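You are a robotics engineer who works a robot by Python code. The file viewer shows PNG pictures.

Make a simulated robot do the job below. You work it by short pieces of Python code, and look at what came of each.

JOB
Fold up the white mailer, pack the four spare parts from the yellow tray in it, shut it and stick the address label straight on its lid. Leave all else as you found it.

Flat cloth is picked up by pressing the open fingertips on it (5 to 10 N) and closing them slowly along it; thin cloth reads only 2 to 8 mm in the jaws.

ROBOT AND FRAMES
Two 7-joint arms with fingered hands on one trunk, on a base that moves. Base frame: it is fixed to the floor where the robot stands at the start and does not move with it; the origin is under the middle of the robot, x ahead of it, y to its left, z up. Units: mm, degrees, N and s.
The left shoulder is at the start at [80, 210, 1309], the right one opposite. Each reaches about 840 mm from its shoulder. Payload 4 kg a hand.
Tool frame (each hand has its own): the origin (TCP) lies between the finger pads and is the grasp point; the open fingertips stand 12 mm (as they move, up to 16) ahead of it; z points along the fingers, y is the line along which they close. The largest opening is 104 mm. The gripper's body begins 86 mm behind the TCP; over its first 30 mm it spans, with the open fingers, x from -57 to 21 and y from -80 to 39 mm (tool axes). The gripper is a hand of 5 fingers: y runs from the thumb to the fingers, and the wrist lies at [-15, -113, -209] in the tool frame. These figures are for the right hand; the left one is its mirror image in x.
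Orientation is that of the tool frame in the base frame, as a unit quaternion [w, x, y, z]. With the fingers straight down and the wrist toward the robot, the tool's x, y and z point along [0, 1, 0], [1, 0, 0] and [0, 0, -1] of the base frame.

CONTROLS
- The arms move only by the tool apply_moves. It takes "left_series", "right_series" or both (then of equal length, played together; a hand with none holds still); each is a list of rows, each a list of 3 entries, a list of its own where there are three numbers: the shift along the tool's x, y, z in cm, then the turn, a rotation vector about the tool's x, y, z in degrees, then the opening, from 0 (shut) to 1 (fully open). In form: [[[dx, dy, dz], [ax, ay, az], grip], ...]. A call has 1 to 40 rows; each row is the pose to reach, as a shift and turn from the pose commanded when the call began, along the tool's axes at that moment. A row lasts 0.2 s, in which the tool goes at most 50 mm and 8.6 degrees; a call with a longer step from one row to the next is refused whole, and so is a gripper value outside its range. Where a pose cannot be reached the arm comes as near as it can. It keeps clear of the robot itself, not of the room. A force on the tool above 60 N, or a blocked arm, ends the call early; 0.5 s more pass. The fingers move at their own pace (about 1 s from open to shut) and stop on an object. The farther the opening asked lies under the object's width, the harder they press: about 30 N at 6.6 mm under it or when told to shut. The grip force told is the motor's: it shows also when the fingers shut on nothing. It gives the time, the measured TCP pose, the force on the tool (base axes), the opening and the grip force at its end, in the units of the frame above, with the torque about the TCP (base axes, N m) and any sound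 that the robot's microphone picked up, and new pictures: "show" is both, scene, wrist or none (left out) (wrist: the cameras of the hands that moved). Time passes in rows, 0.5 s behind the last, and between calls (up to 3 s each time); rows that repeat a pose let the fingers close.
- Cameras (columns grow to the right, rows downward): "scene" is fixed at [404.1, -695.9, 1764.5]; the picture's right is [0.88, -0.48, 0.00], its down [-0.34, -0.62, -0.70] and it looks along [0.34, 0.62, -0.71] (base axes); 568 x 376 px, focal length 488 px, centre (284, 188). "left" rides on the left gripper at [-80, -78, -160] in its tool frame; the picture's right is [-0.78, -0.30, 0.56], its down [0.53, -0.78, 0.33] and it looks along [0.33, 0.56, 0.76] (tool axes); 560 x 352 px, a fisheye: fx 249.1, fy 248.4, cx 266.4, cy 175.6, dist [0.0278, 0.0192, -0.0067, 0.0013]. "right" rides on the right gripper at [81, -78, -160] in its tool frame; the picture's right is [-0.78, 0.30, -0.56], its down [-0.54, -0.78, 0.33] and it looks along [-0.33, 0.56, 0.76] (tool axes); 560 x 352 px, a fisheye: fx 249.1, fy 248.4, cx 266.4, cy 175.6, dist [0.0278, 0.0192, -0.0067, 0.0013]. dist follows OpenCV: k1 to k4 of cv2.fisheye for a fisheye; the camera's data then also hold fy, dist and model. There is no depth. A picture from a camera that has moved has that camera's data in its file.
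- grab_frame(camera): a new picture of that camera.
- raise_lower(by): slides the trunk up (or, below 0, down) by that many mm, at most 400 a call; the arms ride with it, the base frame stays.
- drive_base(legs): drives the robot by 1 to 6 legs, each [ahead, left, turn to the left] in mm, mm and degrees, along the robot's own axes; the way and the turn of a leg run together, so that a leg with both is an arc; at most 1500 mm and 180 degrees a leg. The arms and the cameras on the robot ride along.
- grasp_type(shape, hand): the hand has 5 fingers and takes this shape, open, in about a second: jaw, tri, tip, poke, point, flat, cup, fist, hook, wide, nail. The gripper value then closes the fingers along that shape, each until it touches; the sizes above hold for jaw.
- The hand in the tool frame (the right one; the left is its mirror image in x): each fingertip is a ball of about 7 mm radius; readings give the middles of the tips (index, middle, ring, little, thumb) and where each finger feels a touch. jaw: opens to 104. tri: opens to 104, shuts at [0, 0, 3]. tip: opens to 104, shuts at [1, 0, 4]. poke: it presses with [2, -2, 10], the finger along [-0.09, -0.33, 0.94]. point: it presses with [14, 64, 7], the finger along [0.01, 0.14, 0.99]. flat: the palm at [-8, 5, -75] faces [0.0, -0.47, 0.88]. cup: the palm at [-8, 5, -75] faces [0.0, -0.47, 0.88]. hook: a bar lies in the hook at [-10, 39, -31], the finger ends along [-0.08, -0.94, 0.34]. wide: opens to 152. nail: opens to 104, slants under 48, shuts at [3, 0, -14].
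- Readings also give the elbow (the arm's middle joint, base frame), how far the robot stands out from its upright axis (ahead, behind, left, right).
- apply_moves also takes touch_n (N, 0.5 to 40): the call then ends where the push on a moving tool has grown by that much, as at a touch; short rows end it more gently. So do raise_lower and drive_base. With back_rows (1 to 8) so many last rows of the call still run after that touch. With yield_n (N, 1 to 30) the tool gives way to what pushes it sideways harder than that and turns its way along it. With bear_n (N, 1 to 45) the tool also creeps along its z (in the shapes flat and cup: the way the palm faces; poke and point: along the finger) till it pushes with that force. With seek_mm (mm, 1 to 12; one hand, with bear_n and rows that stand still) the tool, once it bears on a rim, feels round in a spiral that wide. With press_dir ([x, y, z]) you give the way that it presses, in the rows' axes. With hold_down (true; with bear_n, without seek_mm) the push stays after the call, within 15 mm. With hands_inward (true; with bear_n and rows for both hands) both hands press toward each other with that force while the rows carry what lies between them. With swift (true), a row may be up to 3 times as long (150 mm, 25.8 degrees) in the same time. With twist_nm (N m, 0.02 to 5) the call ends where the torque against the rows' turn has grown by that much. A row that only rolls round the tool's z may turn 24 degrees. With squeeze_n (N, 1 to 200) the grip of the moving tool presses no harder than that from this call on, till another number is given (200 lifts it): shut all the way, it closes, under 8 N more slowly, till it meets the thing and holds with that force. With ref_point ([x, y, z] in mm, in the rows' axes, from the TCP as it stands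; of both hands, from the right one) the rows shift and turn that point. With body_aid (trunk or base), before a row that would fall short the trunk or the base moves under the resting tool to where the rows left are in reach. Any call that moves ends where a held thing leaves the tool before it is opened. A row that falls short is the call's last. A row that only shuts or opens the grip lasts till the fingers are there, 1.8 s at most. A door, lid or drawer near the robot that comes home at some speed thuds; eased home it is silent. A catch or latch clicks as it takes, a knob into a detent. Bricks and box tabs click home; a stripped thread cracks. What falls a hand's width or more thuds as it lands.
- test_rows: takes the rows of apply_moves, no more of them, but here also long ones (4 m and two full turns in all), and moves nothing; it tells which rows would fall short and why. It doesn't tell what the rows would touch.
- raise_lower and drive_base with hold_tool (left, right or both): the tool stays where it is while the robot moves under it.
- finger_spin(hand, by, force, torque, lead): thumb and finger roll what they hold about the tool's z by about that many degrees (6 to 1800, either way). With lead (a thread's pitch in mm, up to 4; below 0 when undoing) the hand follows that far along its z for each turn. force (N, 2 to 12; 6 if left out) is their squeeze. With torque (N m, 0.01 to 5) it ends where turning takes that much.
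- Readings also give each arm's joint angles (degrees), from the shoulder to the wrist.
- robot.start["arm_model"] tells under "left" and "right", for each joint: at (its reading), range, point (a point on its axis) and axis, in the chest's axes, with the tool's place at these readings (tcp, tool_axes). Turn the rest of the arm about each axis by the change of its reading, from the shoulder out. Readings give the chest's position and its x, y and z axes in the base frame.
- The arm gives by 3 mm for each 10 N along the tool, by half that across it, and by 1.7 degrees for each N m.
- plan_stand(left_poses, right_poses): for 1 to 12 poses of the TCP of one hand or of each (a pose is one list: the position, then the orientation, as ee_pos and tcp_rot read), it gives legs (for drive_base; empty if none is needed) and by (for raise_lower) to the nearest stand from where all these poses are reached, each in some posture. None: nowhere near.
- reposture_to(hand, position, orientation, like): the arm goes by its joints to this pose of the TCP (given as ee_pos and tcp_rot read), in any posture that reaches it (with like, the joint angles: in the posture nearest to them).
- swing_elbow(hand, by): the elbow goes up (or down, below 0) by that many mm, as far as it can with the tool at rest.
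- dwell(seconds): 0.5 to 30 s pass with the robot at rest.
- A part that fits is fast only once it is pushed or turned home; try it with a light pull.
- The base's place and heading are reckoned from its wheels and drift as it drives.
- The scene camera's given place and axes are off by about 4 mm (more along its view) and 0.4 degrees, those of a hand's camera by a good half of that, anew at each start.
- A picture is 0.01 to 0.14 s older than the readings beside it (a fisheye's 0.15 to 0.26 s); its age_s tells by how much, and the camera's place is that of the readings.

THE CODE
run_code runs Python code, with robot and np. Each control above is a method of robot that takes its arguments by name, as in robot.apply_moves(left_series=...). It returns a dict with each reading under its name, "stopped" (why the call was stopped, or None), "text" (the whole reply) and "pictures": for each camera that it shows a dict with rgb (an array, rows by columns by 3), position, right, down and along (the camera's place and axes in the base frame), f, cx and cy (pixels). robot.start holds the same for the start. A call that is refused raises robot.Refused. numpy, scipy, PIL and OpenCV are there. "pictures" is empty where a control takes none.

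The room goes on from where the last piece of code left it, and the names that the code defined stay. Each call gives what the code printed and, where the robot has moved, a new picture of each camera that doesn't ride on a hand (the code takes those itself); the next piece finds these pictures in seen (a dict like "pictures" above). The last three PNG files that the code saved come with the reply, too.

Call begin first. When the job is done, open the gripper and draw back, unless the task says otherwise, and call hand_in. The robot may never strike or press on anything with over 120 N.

Request:
begin()

```text
The code runs in /workdir/runs/start0.
t: 0.0
left_ee_pos: [440.3, 239.2, 1097.1]
left_tcp_rot: [-0.002, 0.707, 0.707, 0.0]
left_contact_force: [0.2, 0.2, 0.1]
left_ft_torque: [0.0, 0.0, 0.03]
left_opening: 103.5
left_gripper_force: 0.0
left_shape: jaw
left_fingertips: [[-6.1, 57.6, 3.2], [10.7, 59.4, 3.5], [27.5, 60.1, 0.6], [43.4, 57.2, -19.3], [0.5, -59.0, 1.6]]
left_joint angles: [17.8, 27.8, -8.3, 123.6, 10.2, -113.9, -1.8]
left_elbow: [196.9, 249.5, 1033.7]
right_ee_pos: [456.4, -505.6, 1106.4]
right_tcp_rot: [-0.002, 0.707, 0.707, 0.0]
right_contact_force: [0.0, 0.8, 0.2]
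right_ft_torque: [0.03, 0.03, 0.04]
right_opening: 103.8
right_gripper_force: 0.1
right_shape: jaw
right_fingertips: [[6.5, 58.3, 2.7], [-11.1, 58.5, 4.1], [-28.6, 58.9, 0.8], [-43.8, 57.2, -19.3], [0.2, -59.1, 2.3]]
right_joint angles: [74.8, 53.6, -37.1, 88.0, 52.8, -93.8, -19.0]
right_elbow: [130.1, -438.0, 1116.8]
trunk travel left (down, up): [-684.0, 156.0]
robot x, y, heading: [1.9, -0.2, 0.3]
stands out: [532.0, 270.0, 303.0, 568.0]
chest position: [3.2, -1.3, 1307.8]
chest axes: [[1.0, 0.0, -0.0021], [0.0, 1.0, 0.0009], [0.0021, -0.0009, 1.0]]
at 0 s; pictures: scene
```

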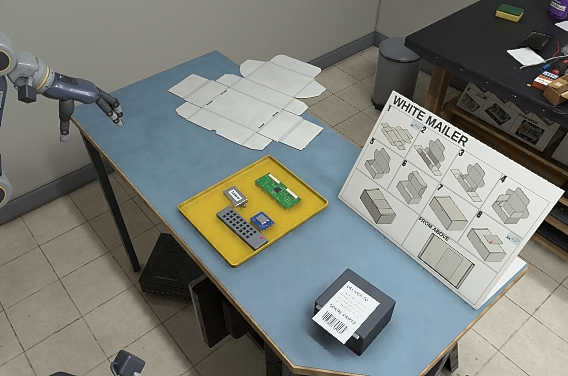

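```python
from PIL import Image
import cv2, json
print(robot.start.keys())
print(robot.start['arm_model'])
p=robot.start['pictures']
for k in p: print(k,{a:(b if a!='rgb' else b.shape) for a,b in p[k].items()})
def save(im,name,s=1):
    I=Image.fromarray(np.ascontiguousarray(im).astype(np.uint8))
    if s!=1: I=I.resize((int(I.width*s),int(I.height*s)),Image.LANCZOS)
    I.save(name)
save(p['scene']['rgb'],'scene.png',3)
l=robot.grab_frame(camera='left'); r=robot.grab_frame(camera='right')
print(l.keys())
save(l['pictures']['left']['rgb'],'l.png',2)
save(r['pictures']['right']['rgb'],'r.png',2)
```

```text
dict_keys(['stopped', 'text', 't', 'left_ee_pos', 'left_tcp_rot', 'left_contact_force', 'left_ft_torque', 'left_opening', 'left_gripper_force', 'left_shape', 'left_fingertips', 'left_joint angles', 'left_elbow', 'right_ee_pos', 'right_tcp_rot', 'right_contact_force', 'right_ft_torque', 'right_opening', 'right_gripper_force', 'right_shape', 'right_fingertips', 'right_joint angles', 'right_elbow', 'trunk travel left (down, up)', 'robot x, y, heading', 'stands out', 'chest position', 'chest axes', 'pictures', 'arm_model'])
{'left': {'at': [17.76, 27.83, -8.32, 123.62, 10.24, -113.94, -1.8], 'range': [[-107.0, 107.0], [-66.0, 124.0], [-147.0, 147.0], [2.0, 147.0], [-164.0, 164.0], [-115.0, 115.0], [-172.0, 172.0]], 'point': [[77.1, 211.2, 70.1], [77.3, 211.2, 0.1], [117.5, 223.9, -79.4], [193.7, 251.1, -274.3], [222.9, 250.1, -180.7], [321.4, 256.1, -2.1], [363.7, 256.0, -57.9]], 'axis': [[-0.0021, 0.0009, 1.0], [0.3051, -0.9523, 0.0015], [-0.4464, -0.1416, 0.8835], [0.1801, -0.9814, -0.0663], [-0.4828, -0.0294, -0.8753], [0.0249, -0.9995, 0.0199], [-0.6042, 0.0008, 0.7968]], 'slides': [False, False, False, False, False, False, False], 'tcp': [435.5, 240.9, -211.0], 'tool_axes':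 [[0.0002, 1.0, -0.0009], [1.0, -0.0002, 0.003], [0.003, -0.0009, -1.0]]}, 'right': {'at': [74.77, 53.63, -37.07, 87.99, 52.8, -93.79, -19.03], 'range': [[-107.0, 107.0], [-66.0, 124.0], [-147.0, 147.0], [2.0, 147.0], [-164.0, 164.0], [-115.0, 115.0], [-172.0, 172.0]], 'point': [[77.1, -208.8, 70.4], [77.3, -208.8, 0.4], [96.4, -278.8, -52.8], [127.0, -436.1, -190.0], [191.6, -452.0, -117.9], [336.8, -518.2, 9.2], [379.1, -518.2, -46.6]], 'axis': [[0.0021, -0.0009, -1.0], [-0.9649, -0.2627, -0.0018], [0.2128, -0.7775, -0.5918], [-0.677, -0.5541, 0.4845], [0.7116, -0.3247, 0.623], [-0.2596, -0.9456, -0.1963], [0.6043, -0.0005, -0.7967]], 'slides': [False, False, False, False, False, False, False], 'tcp': [450.9, -503.4, -199.7], 'tool_axes': [[-0.0002, 1.0, -0.0008], [1.0, 0.0002, 0.0032], [0.0032, -0.0008, -1.0]]}}
scene {'position': array([ 404.1, -695.9, 1764.5]), 'right': array([ 0.8764, -0.4816,  0.    ]), 'down': array([-0.3416, -0.6217, -0.7049]), 'along': array([ 0.3395,  0.6177, -0.7093]), 'f': 487.9, 'cx': 284.0, 'cy': 188.0, 'age_s': 0.066, 'rgb': (376, 568, 3)}
right {'position': array([ 376.8, -424.3, 1264.9]), 'right': array([ 0.2973, -0.7761,  0.5562]), 'down': array([-0.7776, -0.5348, -0.3306]), 'along': array([ 0.554 , -0.3343, -0.7625]), 'f': 249.1, 'cx': 266.4, 'cy': 175.6, 'fy': 248.4, 'dist': array([ 0.0278,  0.0192, -0.0067,  0.0013]), 'model': 'fisheye', 'age_s': 0.236, 'rgb': (352, 560, 3)}
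left {'position': array([ 362.7,  157.7, 1257.9]), 'right': array([-0.2973, -0.7747, -0.558 ]), 'down': array([-0.7774,  0.5357, -0.3295]), 'along': array([ 0.5543,  0.3359, -0.7616]), 'f': 249.1, 'cx': 266.4, 'cy': 175.6, 'fy': 248.4, 'dist': array([ 0.0278,  0.0192, -0.0067,  0.0013]), 'model': 'fisheye', 'age_s': 0.228, 'rgb': (352, 560, 3)}
dict_keys(['stopped', 'text', 'taken', 'pictures'])
at 0 s; pictures: scene.png, l.png, r.png
```

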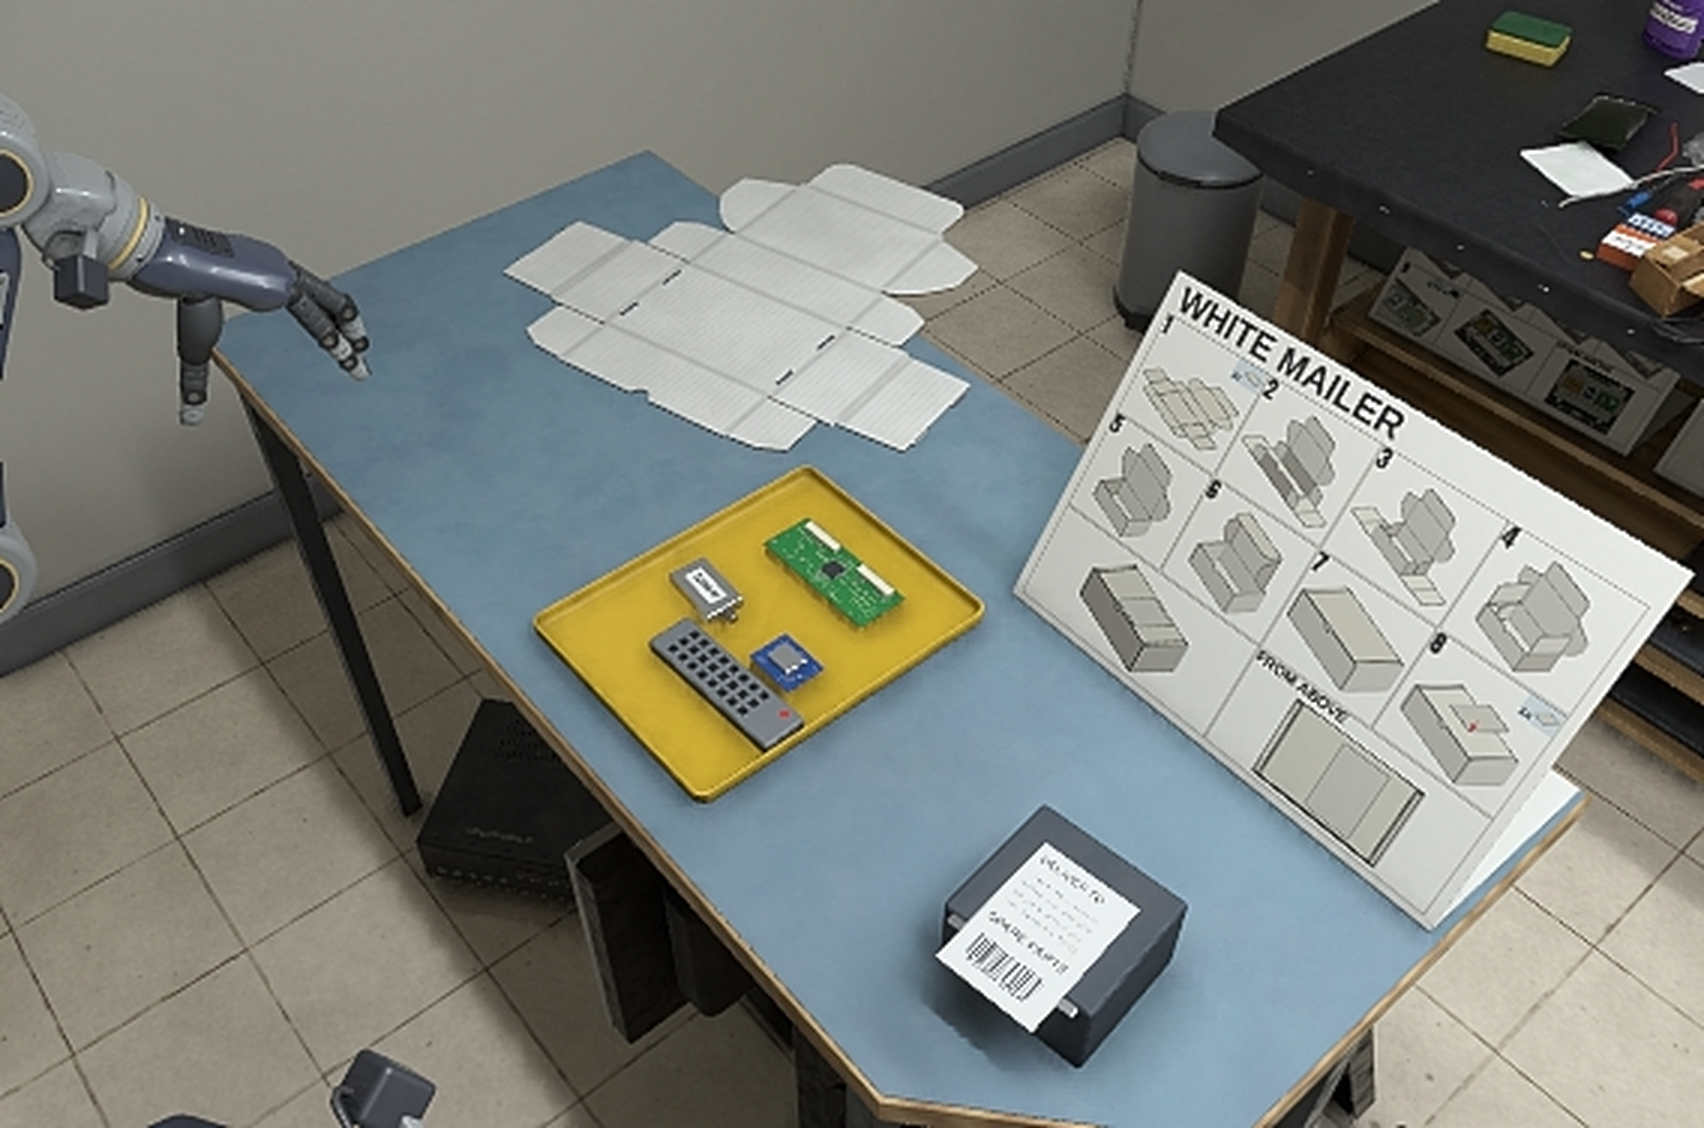

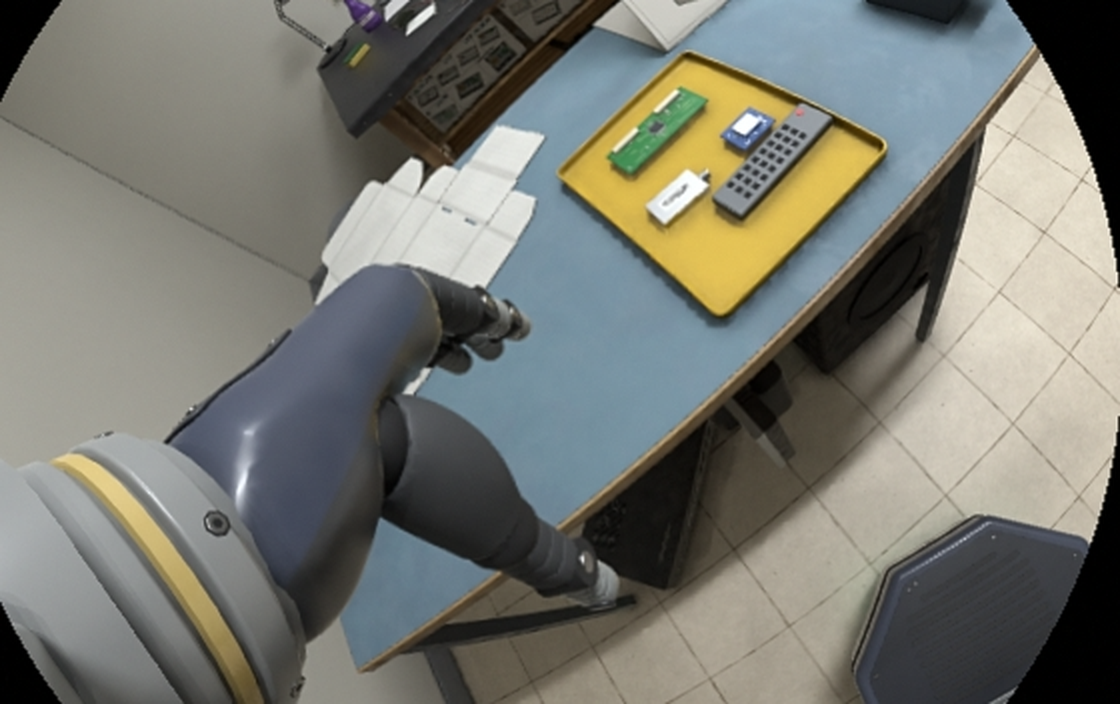

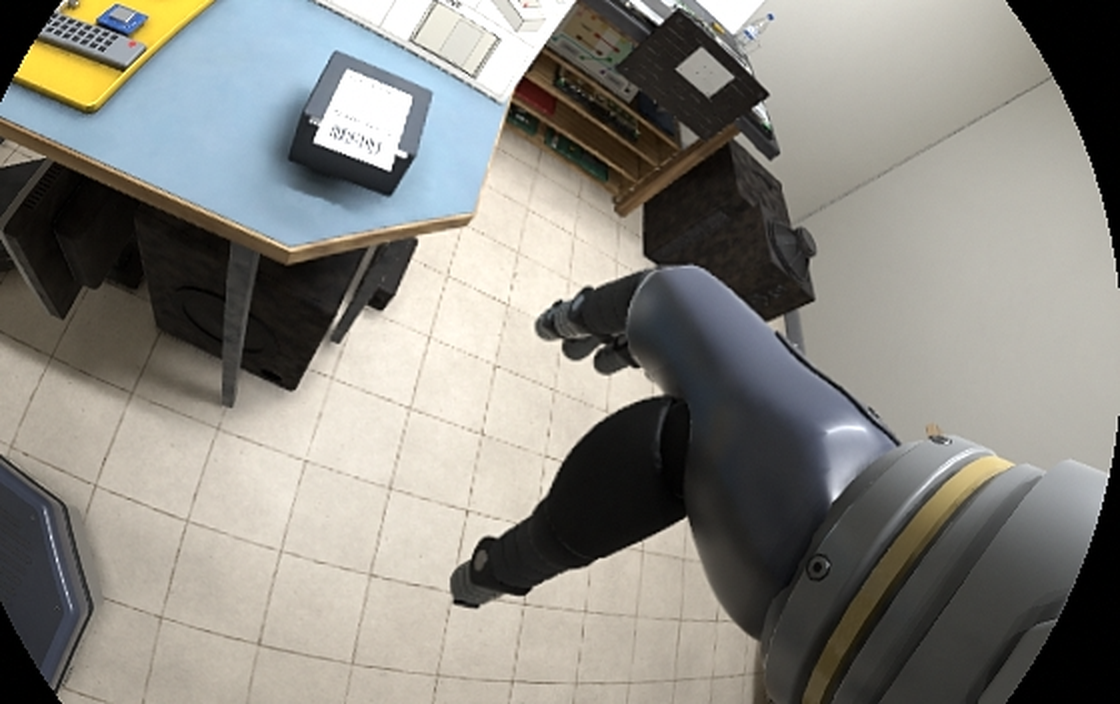

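```python
from scipy.spatial.transform import Rotation as Rot
np.set_printoptions(precision=1,suppress=True,linewidth=160)
def camR(c):
    M=np.array([c['right'],c['down'],c['along']],float).T
    U,S,Vt=np.linalg.svd(M); return U@Vt
def ray(c,u,v):
    if c.get('model')=='fisheye':
        x=(u-c['cx'])/c['f']; y=(v-c['cy'])/c['fy']; td=np.hypot(x,y); k=c['dist']; t=td
        for _ in range(20):
            t=t-(t*(1+k[0]*t**2+k[1]*t**4+k[2]*t**6+k[3]*t**8)-td)/(1+3*k[0]*t**2+5*k[1]*t**4+7*k[2]*t**6+9*k[3]*t**8)
        d=np.array([x/max(td,1e-9)*np.sin(t),y/max(td,1e-9)*np.sin(t),np.cos(t)])
    else:
        d=np.array([(u-c['cx'])/c['f'],(v-c['cy'])/c['f'],1.]); d/=np.linalg.norm(d)
    return np.array(c['position'],float),camR(c)@d
def proj(c,P):
    P=np.asarray(P,float); q=(P-c['position'])@camR(c)
    if c.get('model')=='fisheye':
        r=np.hypot(q[...,0],q[...,1]); t=np.arctan2(r,q[...,2]); k=c['dist']
        td=t*(1+k[0]*t**2+k[1]*t**4+k[2]*t**6+k[3]*t**8); s=td/np.maximum(r,1e-9)
        return np.stack([c['cx']+c['f']*q[...,0]*s,c['cy']+c['fy']*q[...,1]*s],-1)
    return np.stack([c['cx']+c['f']*q[...,0]/q[...,2],c['cy']+c['f']*q[...,1]/q[...,2]],-1)
def onz(c,u,v,z):
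    o,d=ray(c,u,v); return o+d*(z-o[2])/d[2]
def tri(*obs):
    A=np.zeros((3,3));b=np.zeros(3);rs=[]
    for c,u,v in obs:
        o,d=ray(c,u,v);M=np.eye(3)-np.outer(d,d);A+=M;b+=M@o;rs.append((o,M))
    X=np.linalg.solve(A,b); return X,[round(float(np.linalg.norm(M@(X-o))),1) for o,M in rs]
def px(x,s): return (x+.5)/s-.5
S0=p['scene'];L0=l['pictures']['left'];R0=r['pictures']['right']
for n,a,b in [('tray near-left',(535,622),(722,314)),('tray far-left',(806,467),(559,175)),('tray far right',(984,606),(688,53)),('tray near right',(703,798),(886,149)),('blank right',(904,451),(545,134)),('blank r2',(969,384),(497,126)),('table corner',(215,348),(362,668))]:
    print(n,tri((S0,px(a[0],3),px(a[1],3)),(L0,px(b[0],2),px(b[1],2))))
print(tri((S0,px(880,3),px(1100,3)),(R0,px(290,2),px(252,2))))
print(tri((S0,px(1047,3),px(843,3)),(R0,px(347,2),px(69,2))))
print(tri((S0,px(935,3),px(958,3)),(R0,px(313,2),px(141,2))))
print(tri((S0,px(1034,3),px(1032,3)),(R0,px(391,2),px(171,2))))
print(tri((S0,px(1140,3),px(909,3)),(R0,px(412,2),px(96,2))))
save(S0['rgb'][80:320,330:568],'board.png',6)
save(S0['rgb'][45:160,160:335],'blank.png',8)
```

```text
tray near-left (array([567.7, 152.5, 867.9]), [1.8, 1.8])
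tray far-left (array([854.6, 216.5, 864.3]), [4.3, 4.3])
tray far right (array([903.2, -12.6, 864. ]), [5.3, 5.3])
tray near right (array([617. , -71.5, 859.7]), [2.3, 2.3])
blank right (array([952.2, 202.2, 856.7]), [2.2, 2.2])
blank r2 (array([1060. ,  258.8,  854.6]), [4.1, 4.1])
table corner (array([417.5, 824.1, 765. ]), [0.0, 0.0])
(array([ 621.6, -336.3,  843.1]), [4.3, 4.3])
(array([ 796.1, -261.6,  916.4]), [3.6, 3.6])
(array([ 681.9, -300.9,  920.9]), [2.7, 2.7])
(array([ 709.2, -373.5,  918.7]), [3.4, 3.4])
(array([ 820. , -334.3,  917.4]), [3.3, 3.3])
at 0 s; pictures: board.png, blank.png
```

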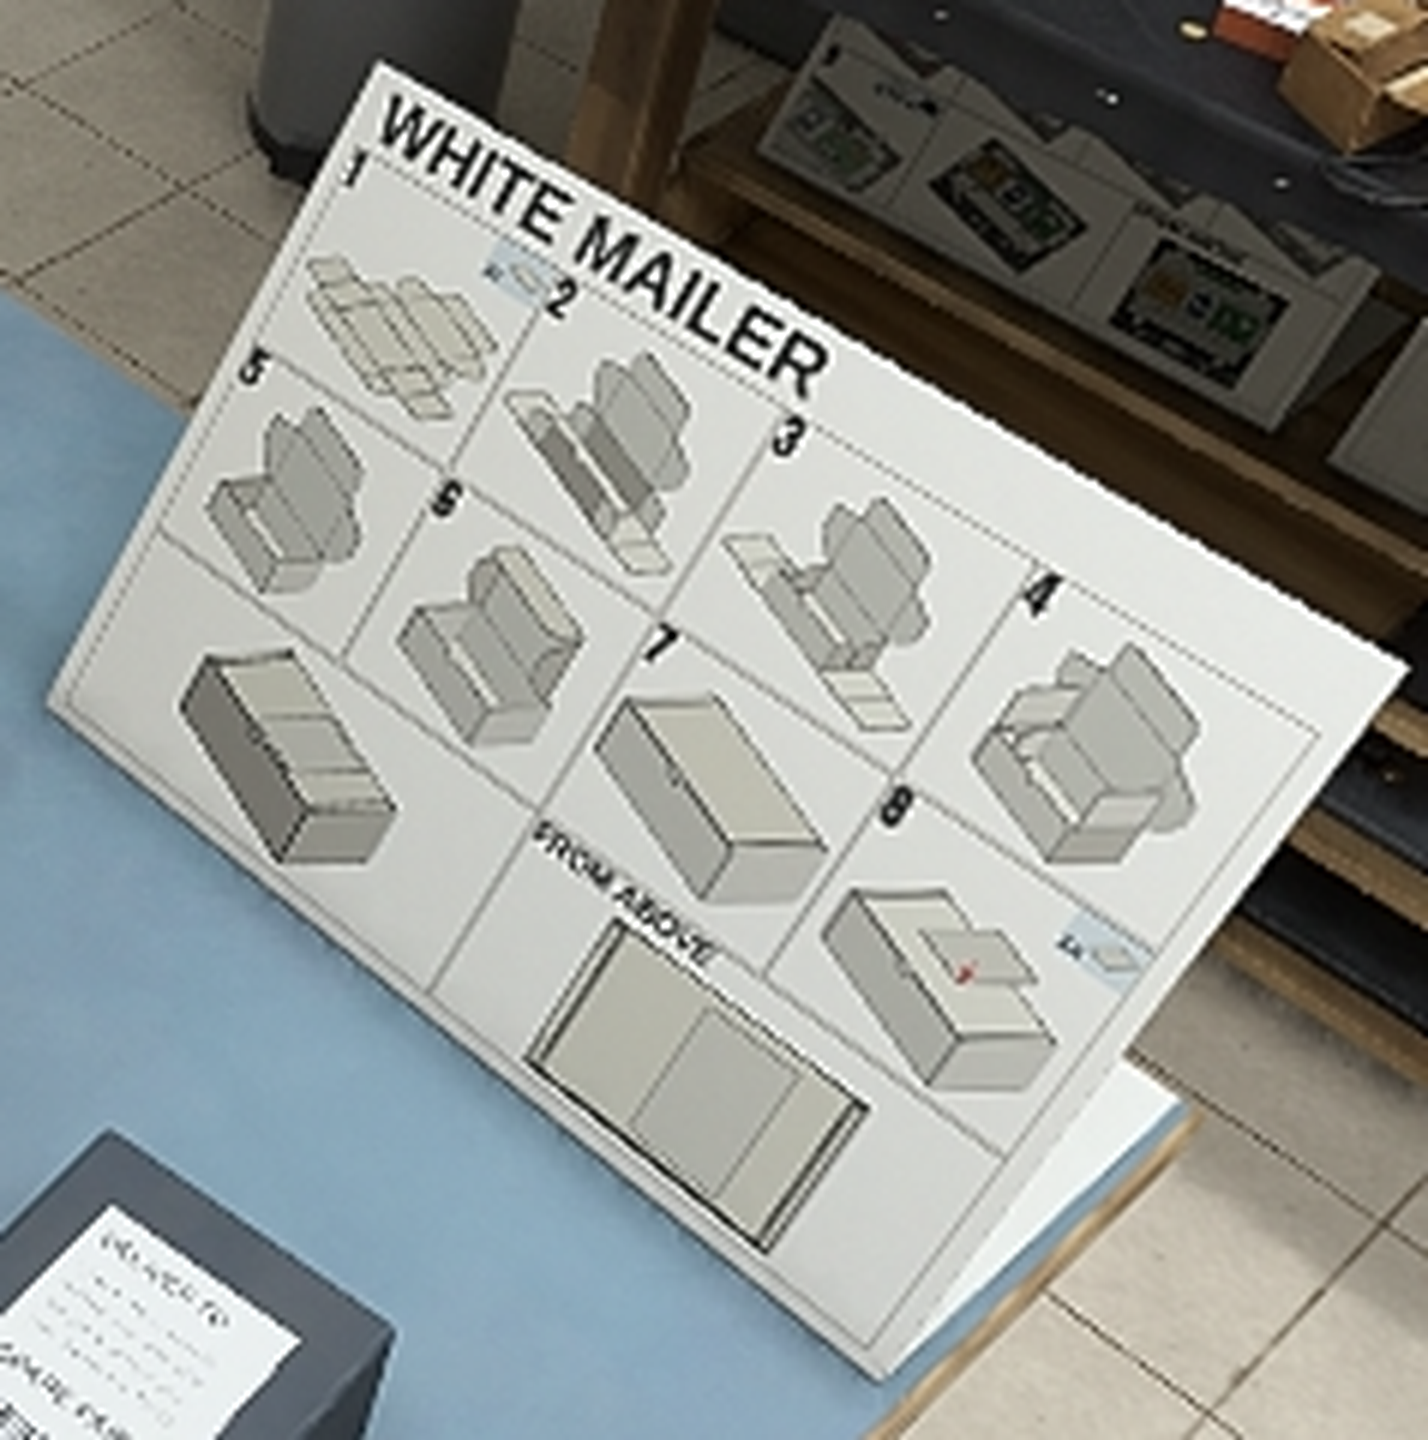

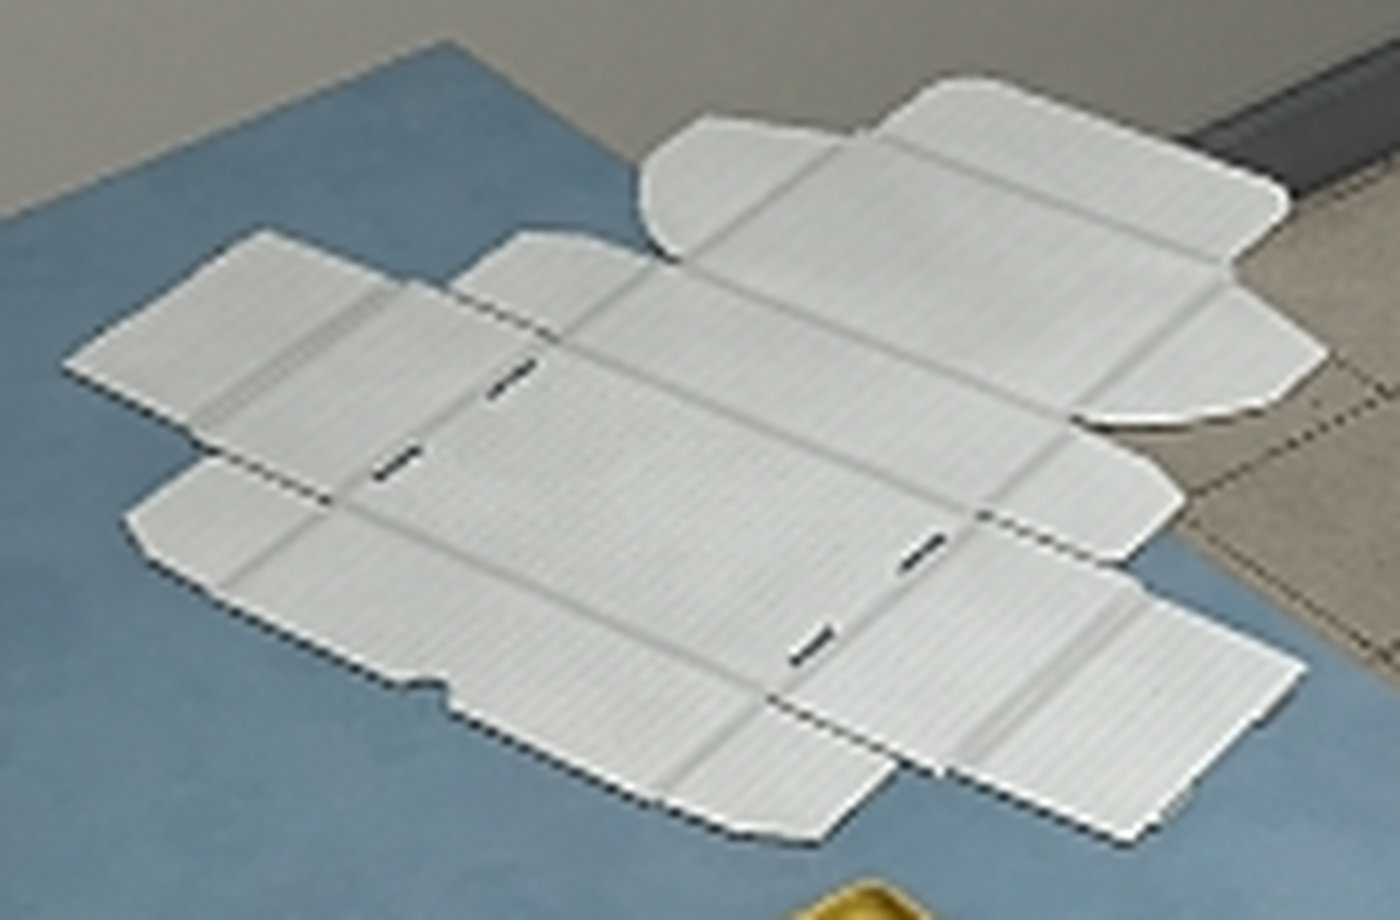

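```python
def topdown(c,z,xr,yr,s=1.0,grid=50,name=None):
    xs=np.arange(xr[1],xr[0],-1/s); ys=np.arange(yr[1],yr[0],-1/s)
    X,Y=np.meshgrid(xs,ys,indexing='ij'); P=np.stack([X,Y,np.full_like(X,z)],-1)
    uv=proj(c,P).astype(np.float32)
    im=cv2.remap(np.ascontiguousarray(c['rgb']),uv[...,0],uv[...,1],cv2.INTER_CUBIC)
    if grid:
        for x in range(int(np.ceil(xr[0]/grid))*grid,int(xr[1]),grid):
            v=int(round((xr[1]-x)*s)); cv2.putText(im,str(x),(2,v+4),0,0.4,(255,0,0),1)
            for y in range(int(np.ceil(yr[0]/grid))*grid,int(yr[1]),grid):
                u=int(round((yr[1]-y)*s)); cv2.drawMarker(im,(u,v),(255,0,0),cv2.MARKER_CROSS,5,1)
        for y in range(int(np.ceil(yr[0]/grid))*grid,int(yr[1]),grid):
            u=int(round((yr[1]-y)*s)); cv2.putText(im,str(y),(u-12,12),0,0.4,(255,0,0),1)
    if name: save(im,name)
    return im
topdown(S0,850,(450,1350),(-550,850),1.0,name='td.png');
topdown(S0,852,(720,1300),(150,750),2.0,name='td2.png');
```

```text
at 0 s; pictures: td.png, td2.png
```

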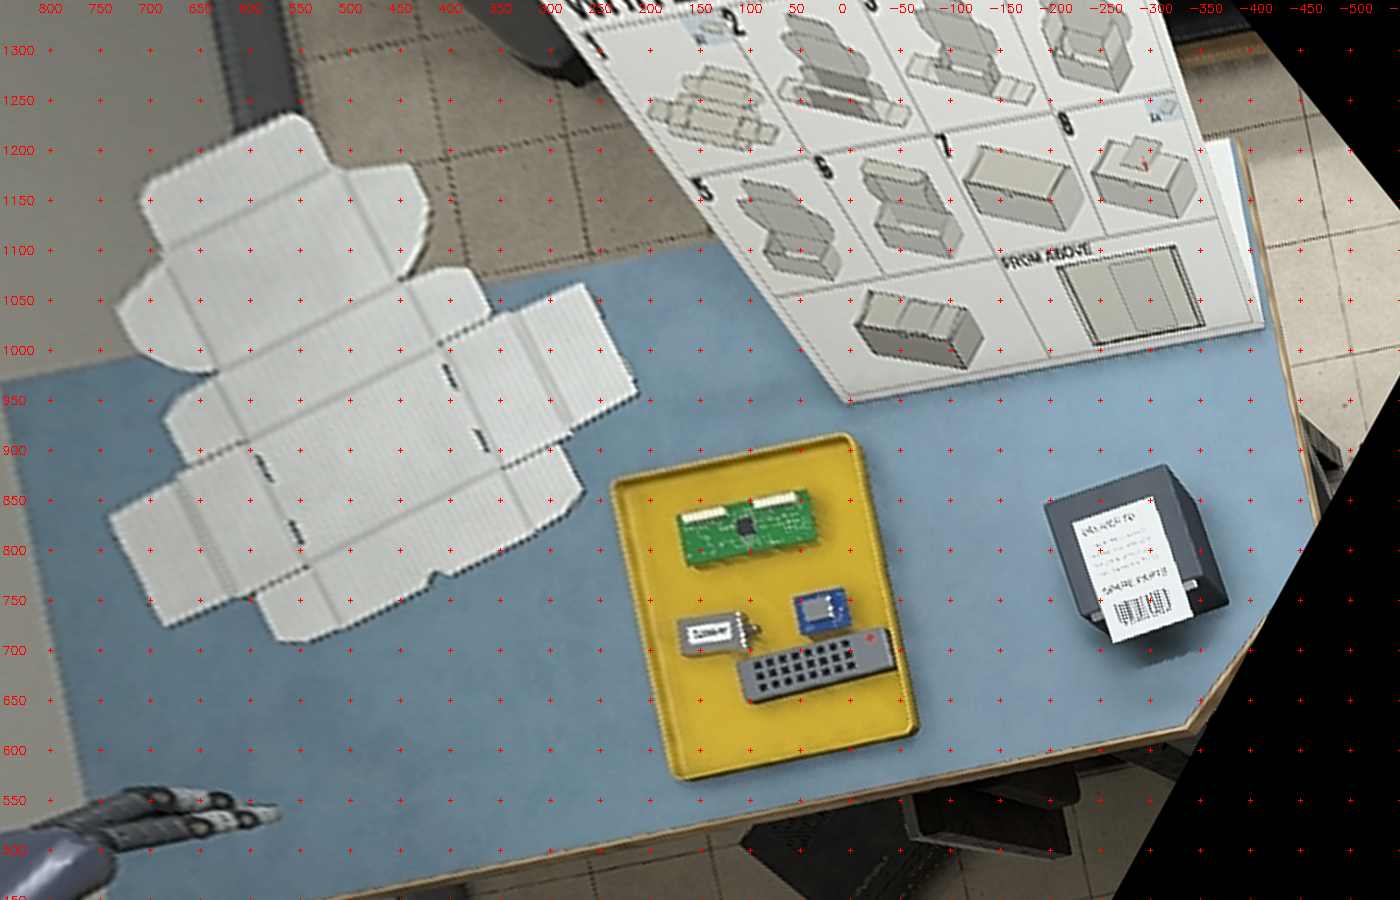

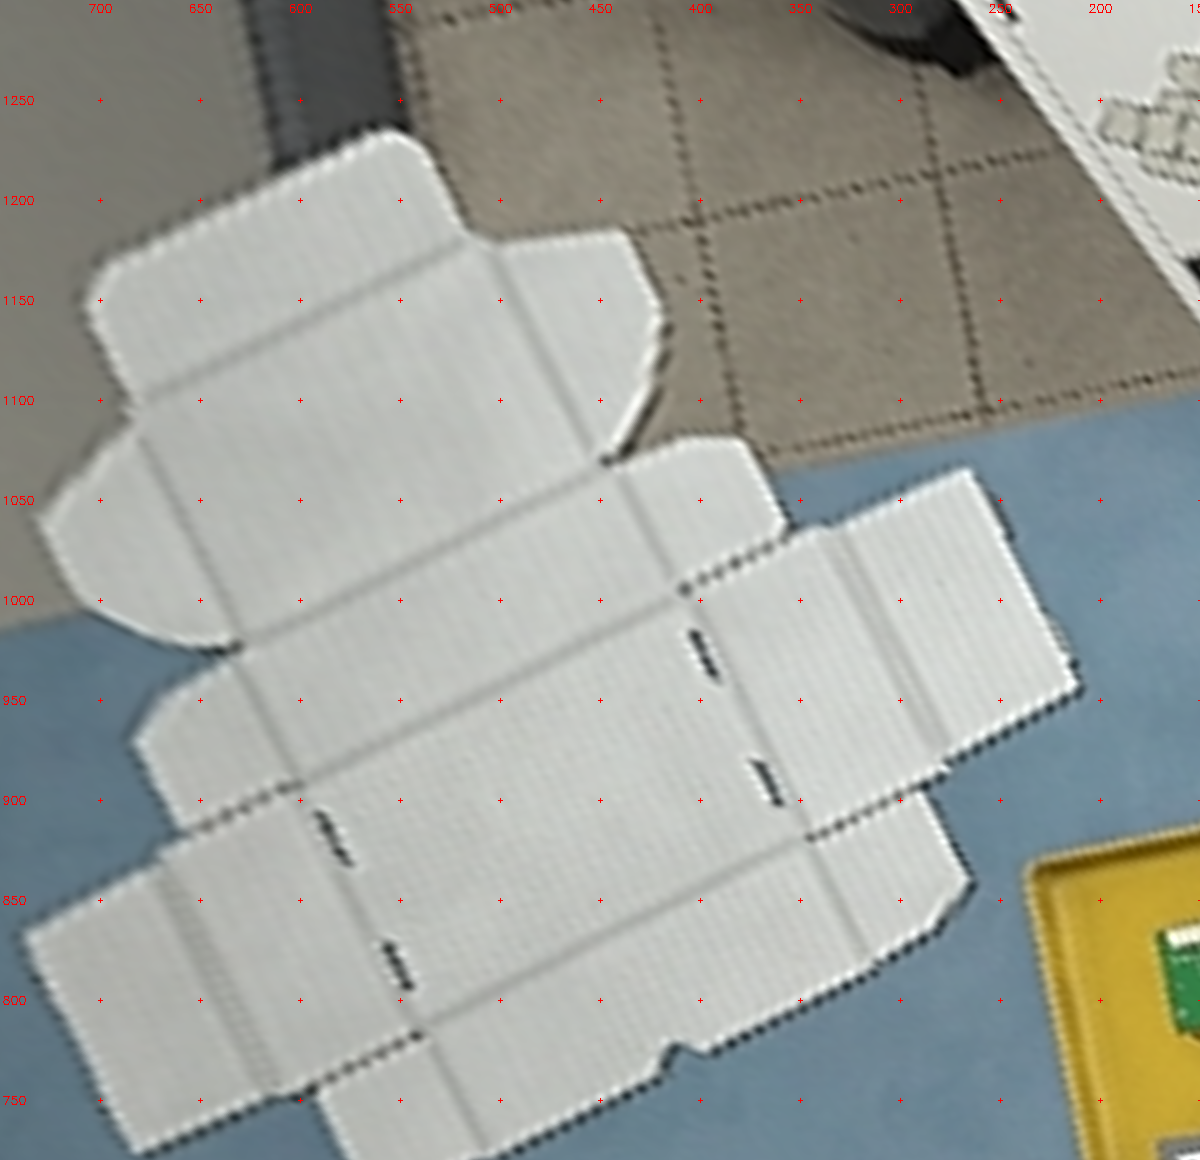

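```python
topdown(S0,0,(200,1500),(-300,1500),0.6,grid=100,name='fl.png');
topdown(L0,0,(-200,1200),(-700,1000),0.6,grid=100,name='fl2.png');
print([m for m in dir(robot) if not m.startswith('_')])
```

```text
['Refused', 'start']
at 0 s; pictures: fl.png, fl2.png
```

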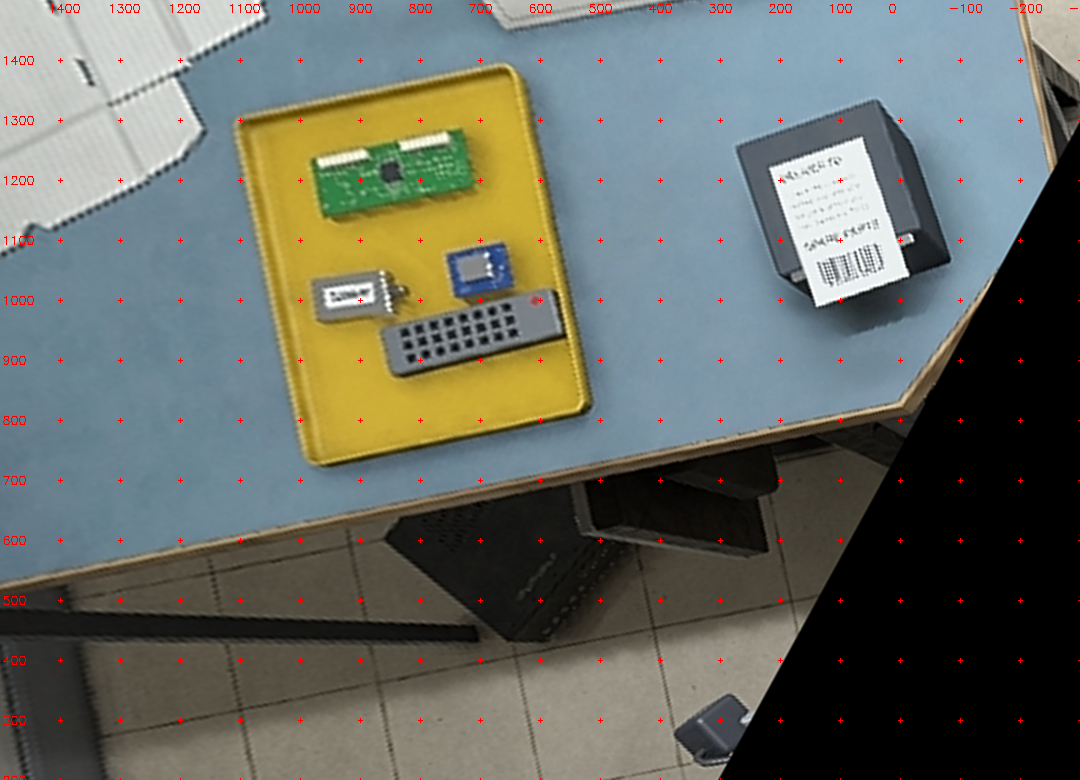

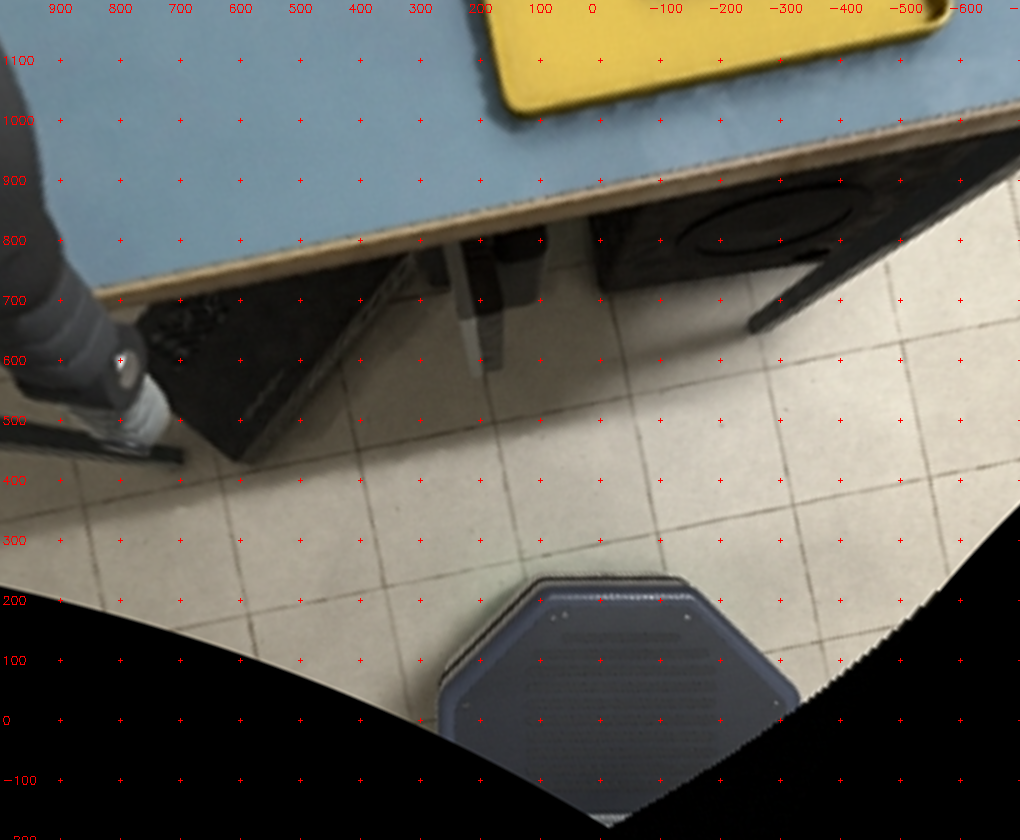

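```python
lib=r'''
import numpy as np, cv2, time
from PIL import Image
from scipy.spatial.transform import Rotation as Rot
from scipy.optimize import least_squares
A=np.array
def q2R(q): return Rot.from_quat([q[1],q[2],q[3],q[0]]).as_matrix()
def R2q(R):
    q=Rot.from_matrix(R).as_quat(); return [float(q[3]),float(q[0]),float(q[1]),float(q[2])]
def rot(ax,deg):
    ax=A(ax,float); return Rot.from_rotvec(ax/np.linalg.norm(ax)*np.radians(deg)).as_matrix()
def Rz(d): return rot([0,0,1],d)
def Ry(d): return rot([0,1,0],d)
def Rx(d): return rot([1,0,0],d)
DOWN=A([[0,1,0],[1,0,0],[0,0,-1.]])
def unit(v): v=A(v,float); return v/np.linalg.norm(v)
HANDS=('left','right')
st={}; cmd={}; grip={'left':1.0,'right':1.0}
def meas(h): return A(st[h+'_ee_pos'],float),q2R(st[h+'_tcp_rot'])
def force(h): return A(st[h+'_contact_force'],float)
def sync(h,comp=False):
    P,R=meas(h)
    if comp:
        f=R.T@force(h); P=P-R@(f*A([.15,.15,.3]))
    cmd[h]=(P,R)
def upd(r):
    for k,v in r.items():
        if k not in('pictures','text'): st[k]=v
    st['text']=r.get('text')
    return r
def brief(r,hs=HANDS):
    s='t=%s stop=%s'%(r.get('t'),r.get('stopped'))
    for h in hs:
        if h+'_ee_pos' in r:
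            s+=' | %s P%s F%s op%s gf%s'%(h[0].upper(),r[h+'_ee_pos'],r[h+'_contact_force'],r[h+'_opening'],r[h+'_gripper_force'])
    known=set(robot.start.keys())|{'taken'}
    for k in r:
        if k not in known: s+='\n    %s: %s'%(k,r[k])
    print(s)
def interp(P0,R0,g0,P1,R1,g1,n):
    rv=Rot.from_matrix(R0.T@R1).as_rotvec()
    return [(P0+(P1-P0)*i/n,R0@Rot.from_rotvec(rv*i/n).as_matrix(),g0+(g1-g0)*i/n) for i in range(1,n+1)]
def nsteps(P0,R0,P1,R1,mm,deg):
    return int(max(1,np.ceil(np.linalg.norm(P1-P0)/mm-1e-6),np.ceil(np.degrees(Rot.from_matrix(R0.T@R1).magnitude())/deg-1e-6)))
def torows(h,ps):
    P0,R0=cmd[h]
    return [[[float(x) for x in R0.T@(P-P0)/10],[float(x) for x in np.degrees(Rot.from_matrix(R0.T@R).as_rotvec())],float(min(1,max(0,g)))] for P,R,g in ps]
def play(paths,quiet=False,**kw):
    """paths: hand -> list of (P,R,g), equal length"""
    n=len(next(iter(paths.values()))); r=None
    for i in range(0,n,40):
        a={h+'_series':torows(h,ps[i:i+40]) for h,ps in paths.items()}
        r=upd(robot.apply_moves(**a,**kw))
        for h,ps in paths.items():
            P,R,g=ps[min(n,i+40)-1]; grip[h]=g
            if r['stopped'] or 'bear_n' in kw or 'yield_n' in kw: sync(h,True)
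            else:
                cmd[h]=(A(P,float),R)
                if np.linalg.norm(meas(h)[0]-P)>12: print('!! off by',meas(h)[0]-P); sync(h,True)
        if r['stopped']: break
    if not quiet or r['stopped']: brief(r,tuple(paths))
    return r
def build(ways,mm=25,deg=6):
    """ways: hand -> list of (P,R,g) (None keeps)"""
    cur={h:(cmd[h][0],cmd[h][1],grip[h]) for h in ways}; out={h:[] for h in ways}
    for k in range(max(len(w) for w in ways.values())):
        nx={}
        for h,w in ways.items():
            t=w[k] if k<len(w) else (None,None,None); t=tuple(t)+(None,)*(3-len(t))
            nx[h]=tuple((cur[h][j] if t[j] is None else (A(t[j],float) if j<2 else t[j])) for j in range(3))
        n=max(nsteps(cur[h][0],cur[h][1],nx[h][0],nx[h][1],mm,deg) for h in ways)
        for h in ways: out[h]+=interp(*cur[h],*nx[h],n)
        cur=nx
    return out
def go(h,P=None,R=None,g=None,mm=25,deg=6,**kw): return play(build({h:[(P,R,g)]},mm,deg),**kw)
def way(h,ws,mm=25,deg=6,**kw): return play(build({h:ws},mm,deg),**kw)
def both(wl,wr,mm=25,deg=6,**kw): return play(build({'left':wl,'right':wr},mm,deg),**kw)
def rel(h,d,**kw): return go(h,cmd[h][0]+A(d,float),**kw)
def test(h,ws):
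    cur=(cmd[h][0],cmd[h][1],grip[h]); ps=[(A(w[0],float),w[1],grip[h]) for w in ws]
    r=robot.test_rows(**{h+'_series':torows(h,ps)}); print(r['text']); return r
def shape(h,s):
    r=upd(robot.grasp_type(shape=s,hand=h)); grip[h]=1.0; print(h,s,r[h+'_fingertips'],r['stopped']); return r
def drive(legs,**kw):
    r=upd(robot.drive_base(legs=legs,**kw))
    for h in HANDS: sync(h)
    brief(r); print('base',r['robot x, y, heading']); return r
def lift(by,**kw):
    r=upd(robot.raise_lower(by=by,**kw))
    for h in HANDS: sync(h)
    brief(r); print('chest',r['chest position']); return r
def repo(h,P,R,like=None):
    kw={} if like is None else {'like':[float(x) for x in like]}
    r=upd(robot.reposture_to(hand=h,position=[float(x) for x in P],orientation=R2q(R),**kw))
    if r['stopped']: sync(h)
    else: cmd[h]=(A(P,float),R)
    brief(r,(h,)); return r
def cam(n): return robot.grab_frame(camera=n)['pictures'][n]
AM=robot.start['arm_model']
def fk(h,q):
    m=AM[h]; R=np.eye(3); t=np.zeros(3); pts=[]
    for i in range(7):
        p=A(m['point'][i]); pts.append(R@p+t)
        Ri=rot(m['axis'][i],q[i]-m['at'][i]); t=t+R@(p-Ri@p); R=R@Ri
    return R@A(m['tcp'])+t,R@A(m['tool_axes']).T,pts
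def chest(): return A(st['chest position'],float),A(st['chest axes'],float).T
def ik(h,P,R,q0=None,ch=None,margin=3):
    cp,cR=ch or chest(); Pl=cR.T@(A(P,float)-cp); Rl=cR.T@R
    rg=A(AM[h]['range']); lo=rg[:,0]+margin; hi=rg[:,1]-margin
    q0=np.clip(A(st[h+'_joint angles'] if q0 is None else q0,float),lo+.1,hi-.1)
    def f(q):
        p,r,_=fk(h,q); return np.r_[p-Pl,np.degrees(Rot.from_matrix(Rl.T@r).as_rotvec())*3,(q-q0)*0.01]
    s=least_squares(f,q0,bounds=(lo,hi),max_nfev=60)
    return s.x,float(np.linalg.norm(s.fun[:6])),cR@fk(h,s.x)[2][3]+cp
'''
open('lib.py','w').write(lib); exec(lib)
upd(robot.start)
for h in HANDS: sync(h)
print(st['left_joint angles'], chest())
print(ik('left',*meas('left')))
TH=11.5
```

```text
[17.8, 27.8, -8.3, 123.6, 10.2, -113.9, -1.8] (array([   3.2,   -1.3, 1307.8]), array([[ 1.,  0.,  0.],
       [ 0.,  1., -0.],
       [-0.,  0.,  1.]]))
(array([  34.5,   31.3,  -28.1,  123.1,   18.5, -112. ,    7.8]), 0.011357083415953685, array([ 191.1,  297.2, 1042.3]))
at 0 s; pictures: none, as the robot has not moved
```

```python
r=drive([[146,388,0],[0,0,11.2]])
print(r['text'])
save(cam('left')['rgb'],'l.png',2); save(cam('right')['rgb'],'r.png',2)
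```

```text
t=3.7 stop=None | L P[524.2, 707.3, 1096.3] F[0.4, -0.3, 0.0] op103.5 gf0.0 | R P[691.2, -17.9, 1105.9] F[-0.3, 0.1, -1.0] op103.8 gf0.1
base [141.6, 384.1, 12.1]
t: 3.7
left_ee_pos: [524.2, 707.3, 1096.3]
left_tcp_rot: [-0.002, 0.63, 0.777, 0.0]
left_contact_force: [0.4, -0.3, 0.0]
left_ft_torque: [-0.04, 0.01, 0.0]
left_opening: 103.5
left_gripper_force: 0.0
left_shape: jaw
left_fingertips: [[-6.1, 57.6, 3.2], [10.7, 59.4, 3.5], [27.5, 60.1, 0.6], [43.4, 57.2, -19.3], [0.5, -59.0, 1.6]]
left_joint angles: [17.7, 27.9, -8.4, 123.5, 10.1, -113.9, -1.8]
left_elbow: [281.8, 670.7, 1033.7]
right_ee_pos: [691.2, -17.9, 1105.9]
right_tcp_rot: [-0.001, 0.63, 0.776, 0.0]
right_contact_force: [-0.3, 0.1, -1.0]
right_ft_torque: [-0.01, 0.01, 0.0]
right_opening: 103.8
right_gripper_force: 0.1
right_shape: jaw
right_fingertips: [[6.5, 58.3, 2.7], [-11.1, 58.5, 4.1], [-28.6, 58.9, 0.8], [-43.8, 57.2, -19.3], [0.2, -59.1, 2.3]]
right_joint angles: [74.7, 53.7, -37.1, 87.9, 52.8, -93.9, -19.0]
right_elbow: [359.6, -16.9, 1118.1]
trunk travel left (down, up): [-684.0, 156.0]
robot x, y, heading: [141.6, 384.1, 12.1]
stands out: [532.0, 270.0, 303.0, 568.0]
chest position: [145.1, 382.9, 1308.8]
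chest axes: [[0.9786, 0.2058, -0.0023], [-0.2058, 0.9786, 0.0006], [0.0024, -0.0001, 1.0]]
at 4 s; pictures: scene, l.png, r.png
```

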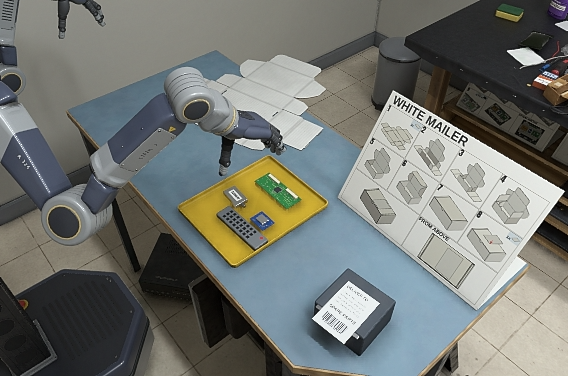

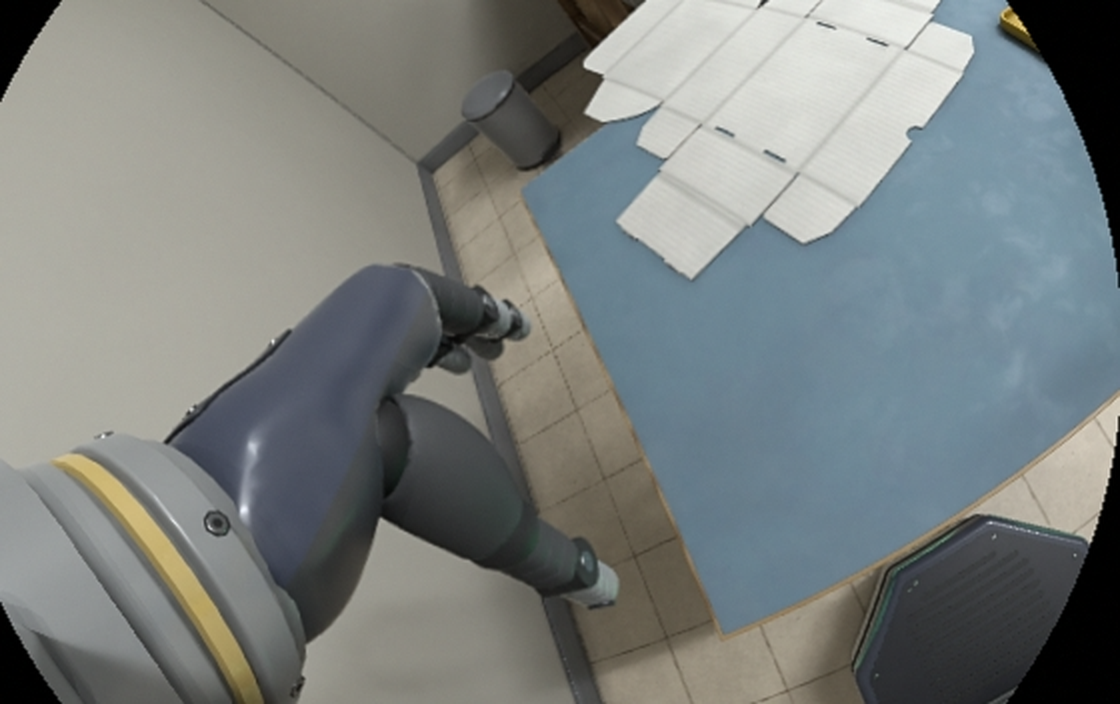

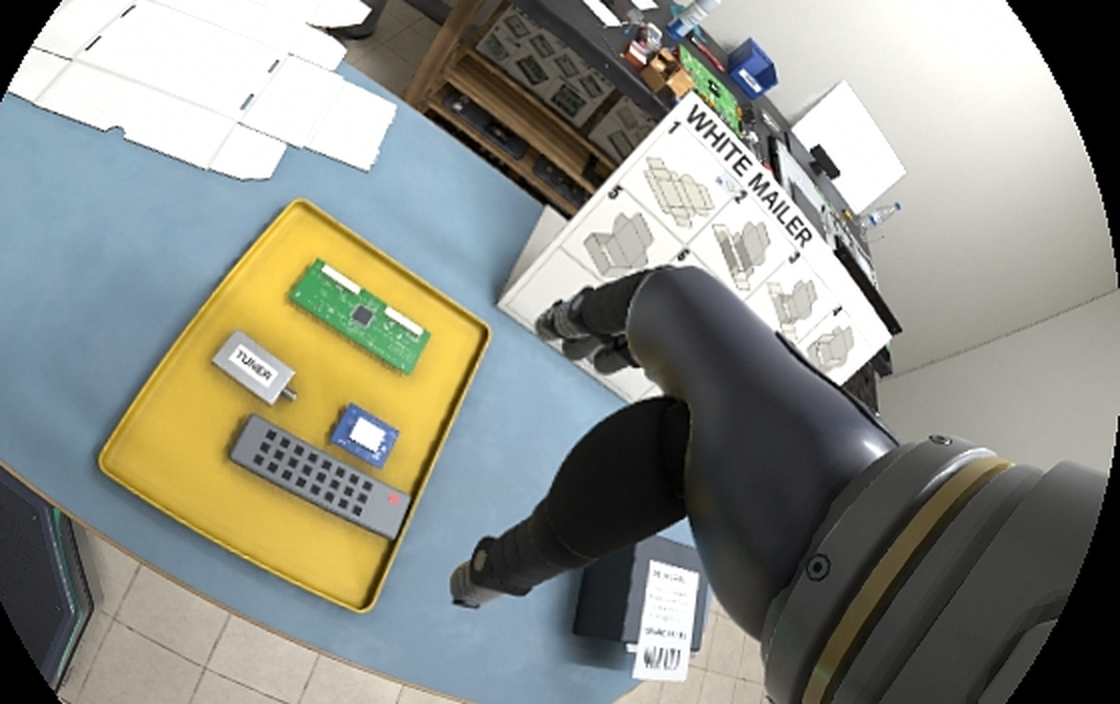

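```python
def view(c,T,fov=50,size=(1000,800),name=None,up=(0,0,1),gain=None):
    o=A(c['position'],float); z=unit(A(T,float)-o); x=unit(np.cross(z,up)); y=np.cross(z,x)
    f=size[0]/2/np.tan(np.radians(fov/2)); U,V=np.meshgrid(np.arange(size[0])-size[0]/2,np.arange(size[1])-size[1]/2)
    P=o+100*(U[...,None]/f*x+V[...,None]/f*y+z)
    uv=proj(c,P).astype(np.float32); im=cv2.remap(np.ascontiguousarray(c['rgb']),uv[...,0],uv[...,1],cv2.INTER_CUBIC)
    if gain: im=np.clip((im.astype(float)-gain[0])*255/(gain[1]-gain[0]),0,255).astype(np.uint8)
    if name: save(im,name)
    return dict(rgb=im,position=o,right=x,down=y,along=z,f=f,cx=size[0]/2,cy=size[1]/2)
def T(yaw,pitch=0,roll=0):
    "fingers down, wrist toward -yaw direction; pitch>0 tips the fingers forward; roll about the forward axis"
    return Rz(yaw)@Rx(roll)@Ry(-pitch)@DOWN
test('right',[([760,-150,1100],T(-25,20))])
test('left',[([740,600,1010],T(5,0))])
```

```text
every row is in reach
right fingertips at the last pose, as now bent (base frame): [[811.0, -167.0, 1119.0], [805.0, -183.0, 1118.0], [797.0, -198.0, 1122.0], [783.0, -208.0, 1139.0], [709.0, -126.0, 1080.0]]
every row is in reach
left fingertips at the last pose, as now bent (base frame): [[796.0, 599.0, 1008.0], [795.0, 616.0, 1007.0], [795.0, 633.0, 1011.0], [791.0, 648.0, 1030.0], [679.0, 595.0, 1009.0]]
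at 4 s; pictures: scene
```

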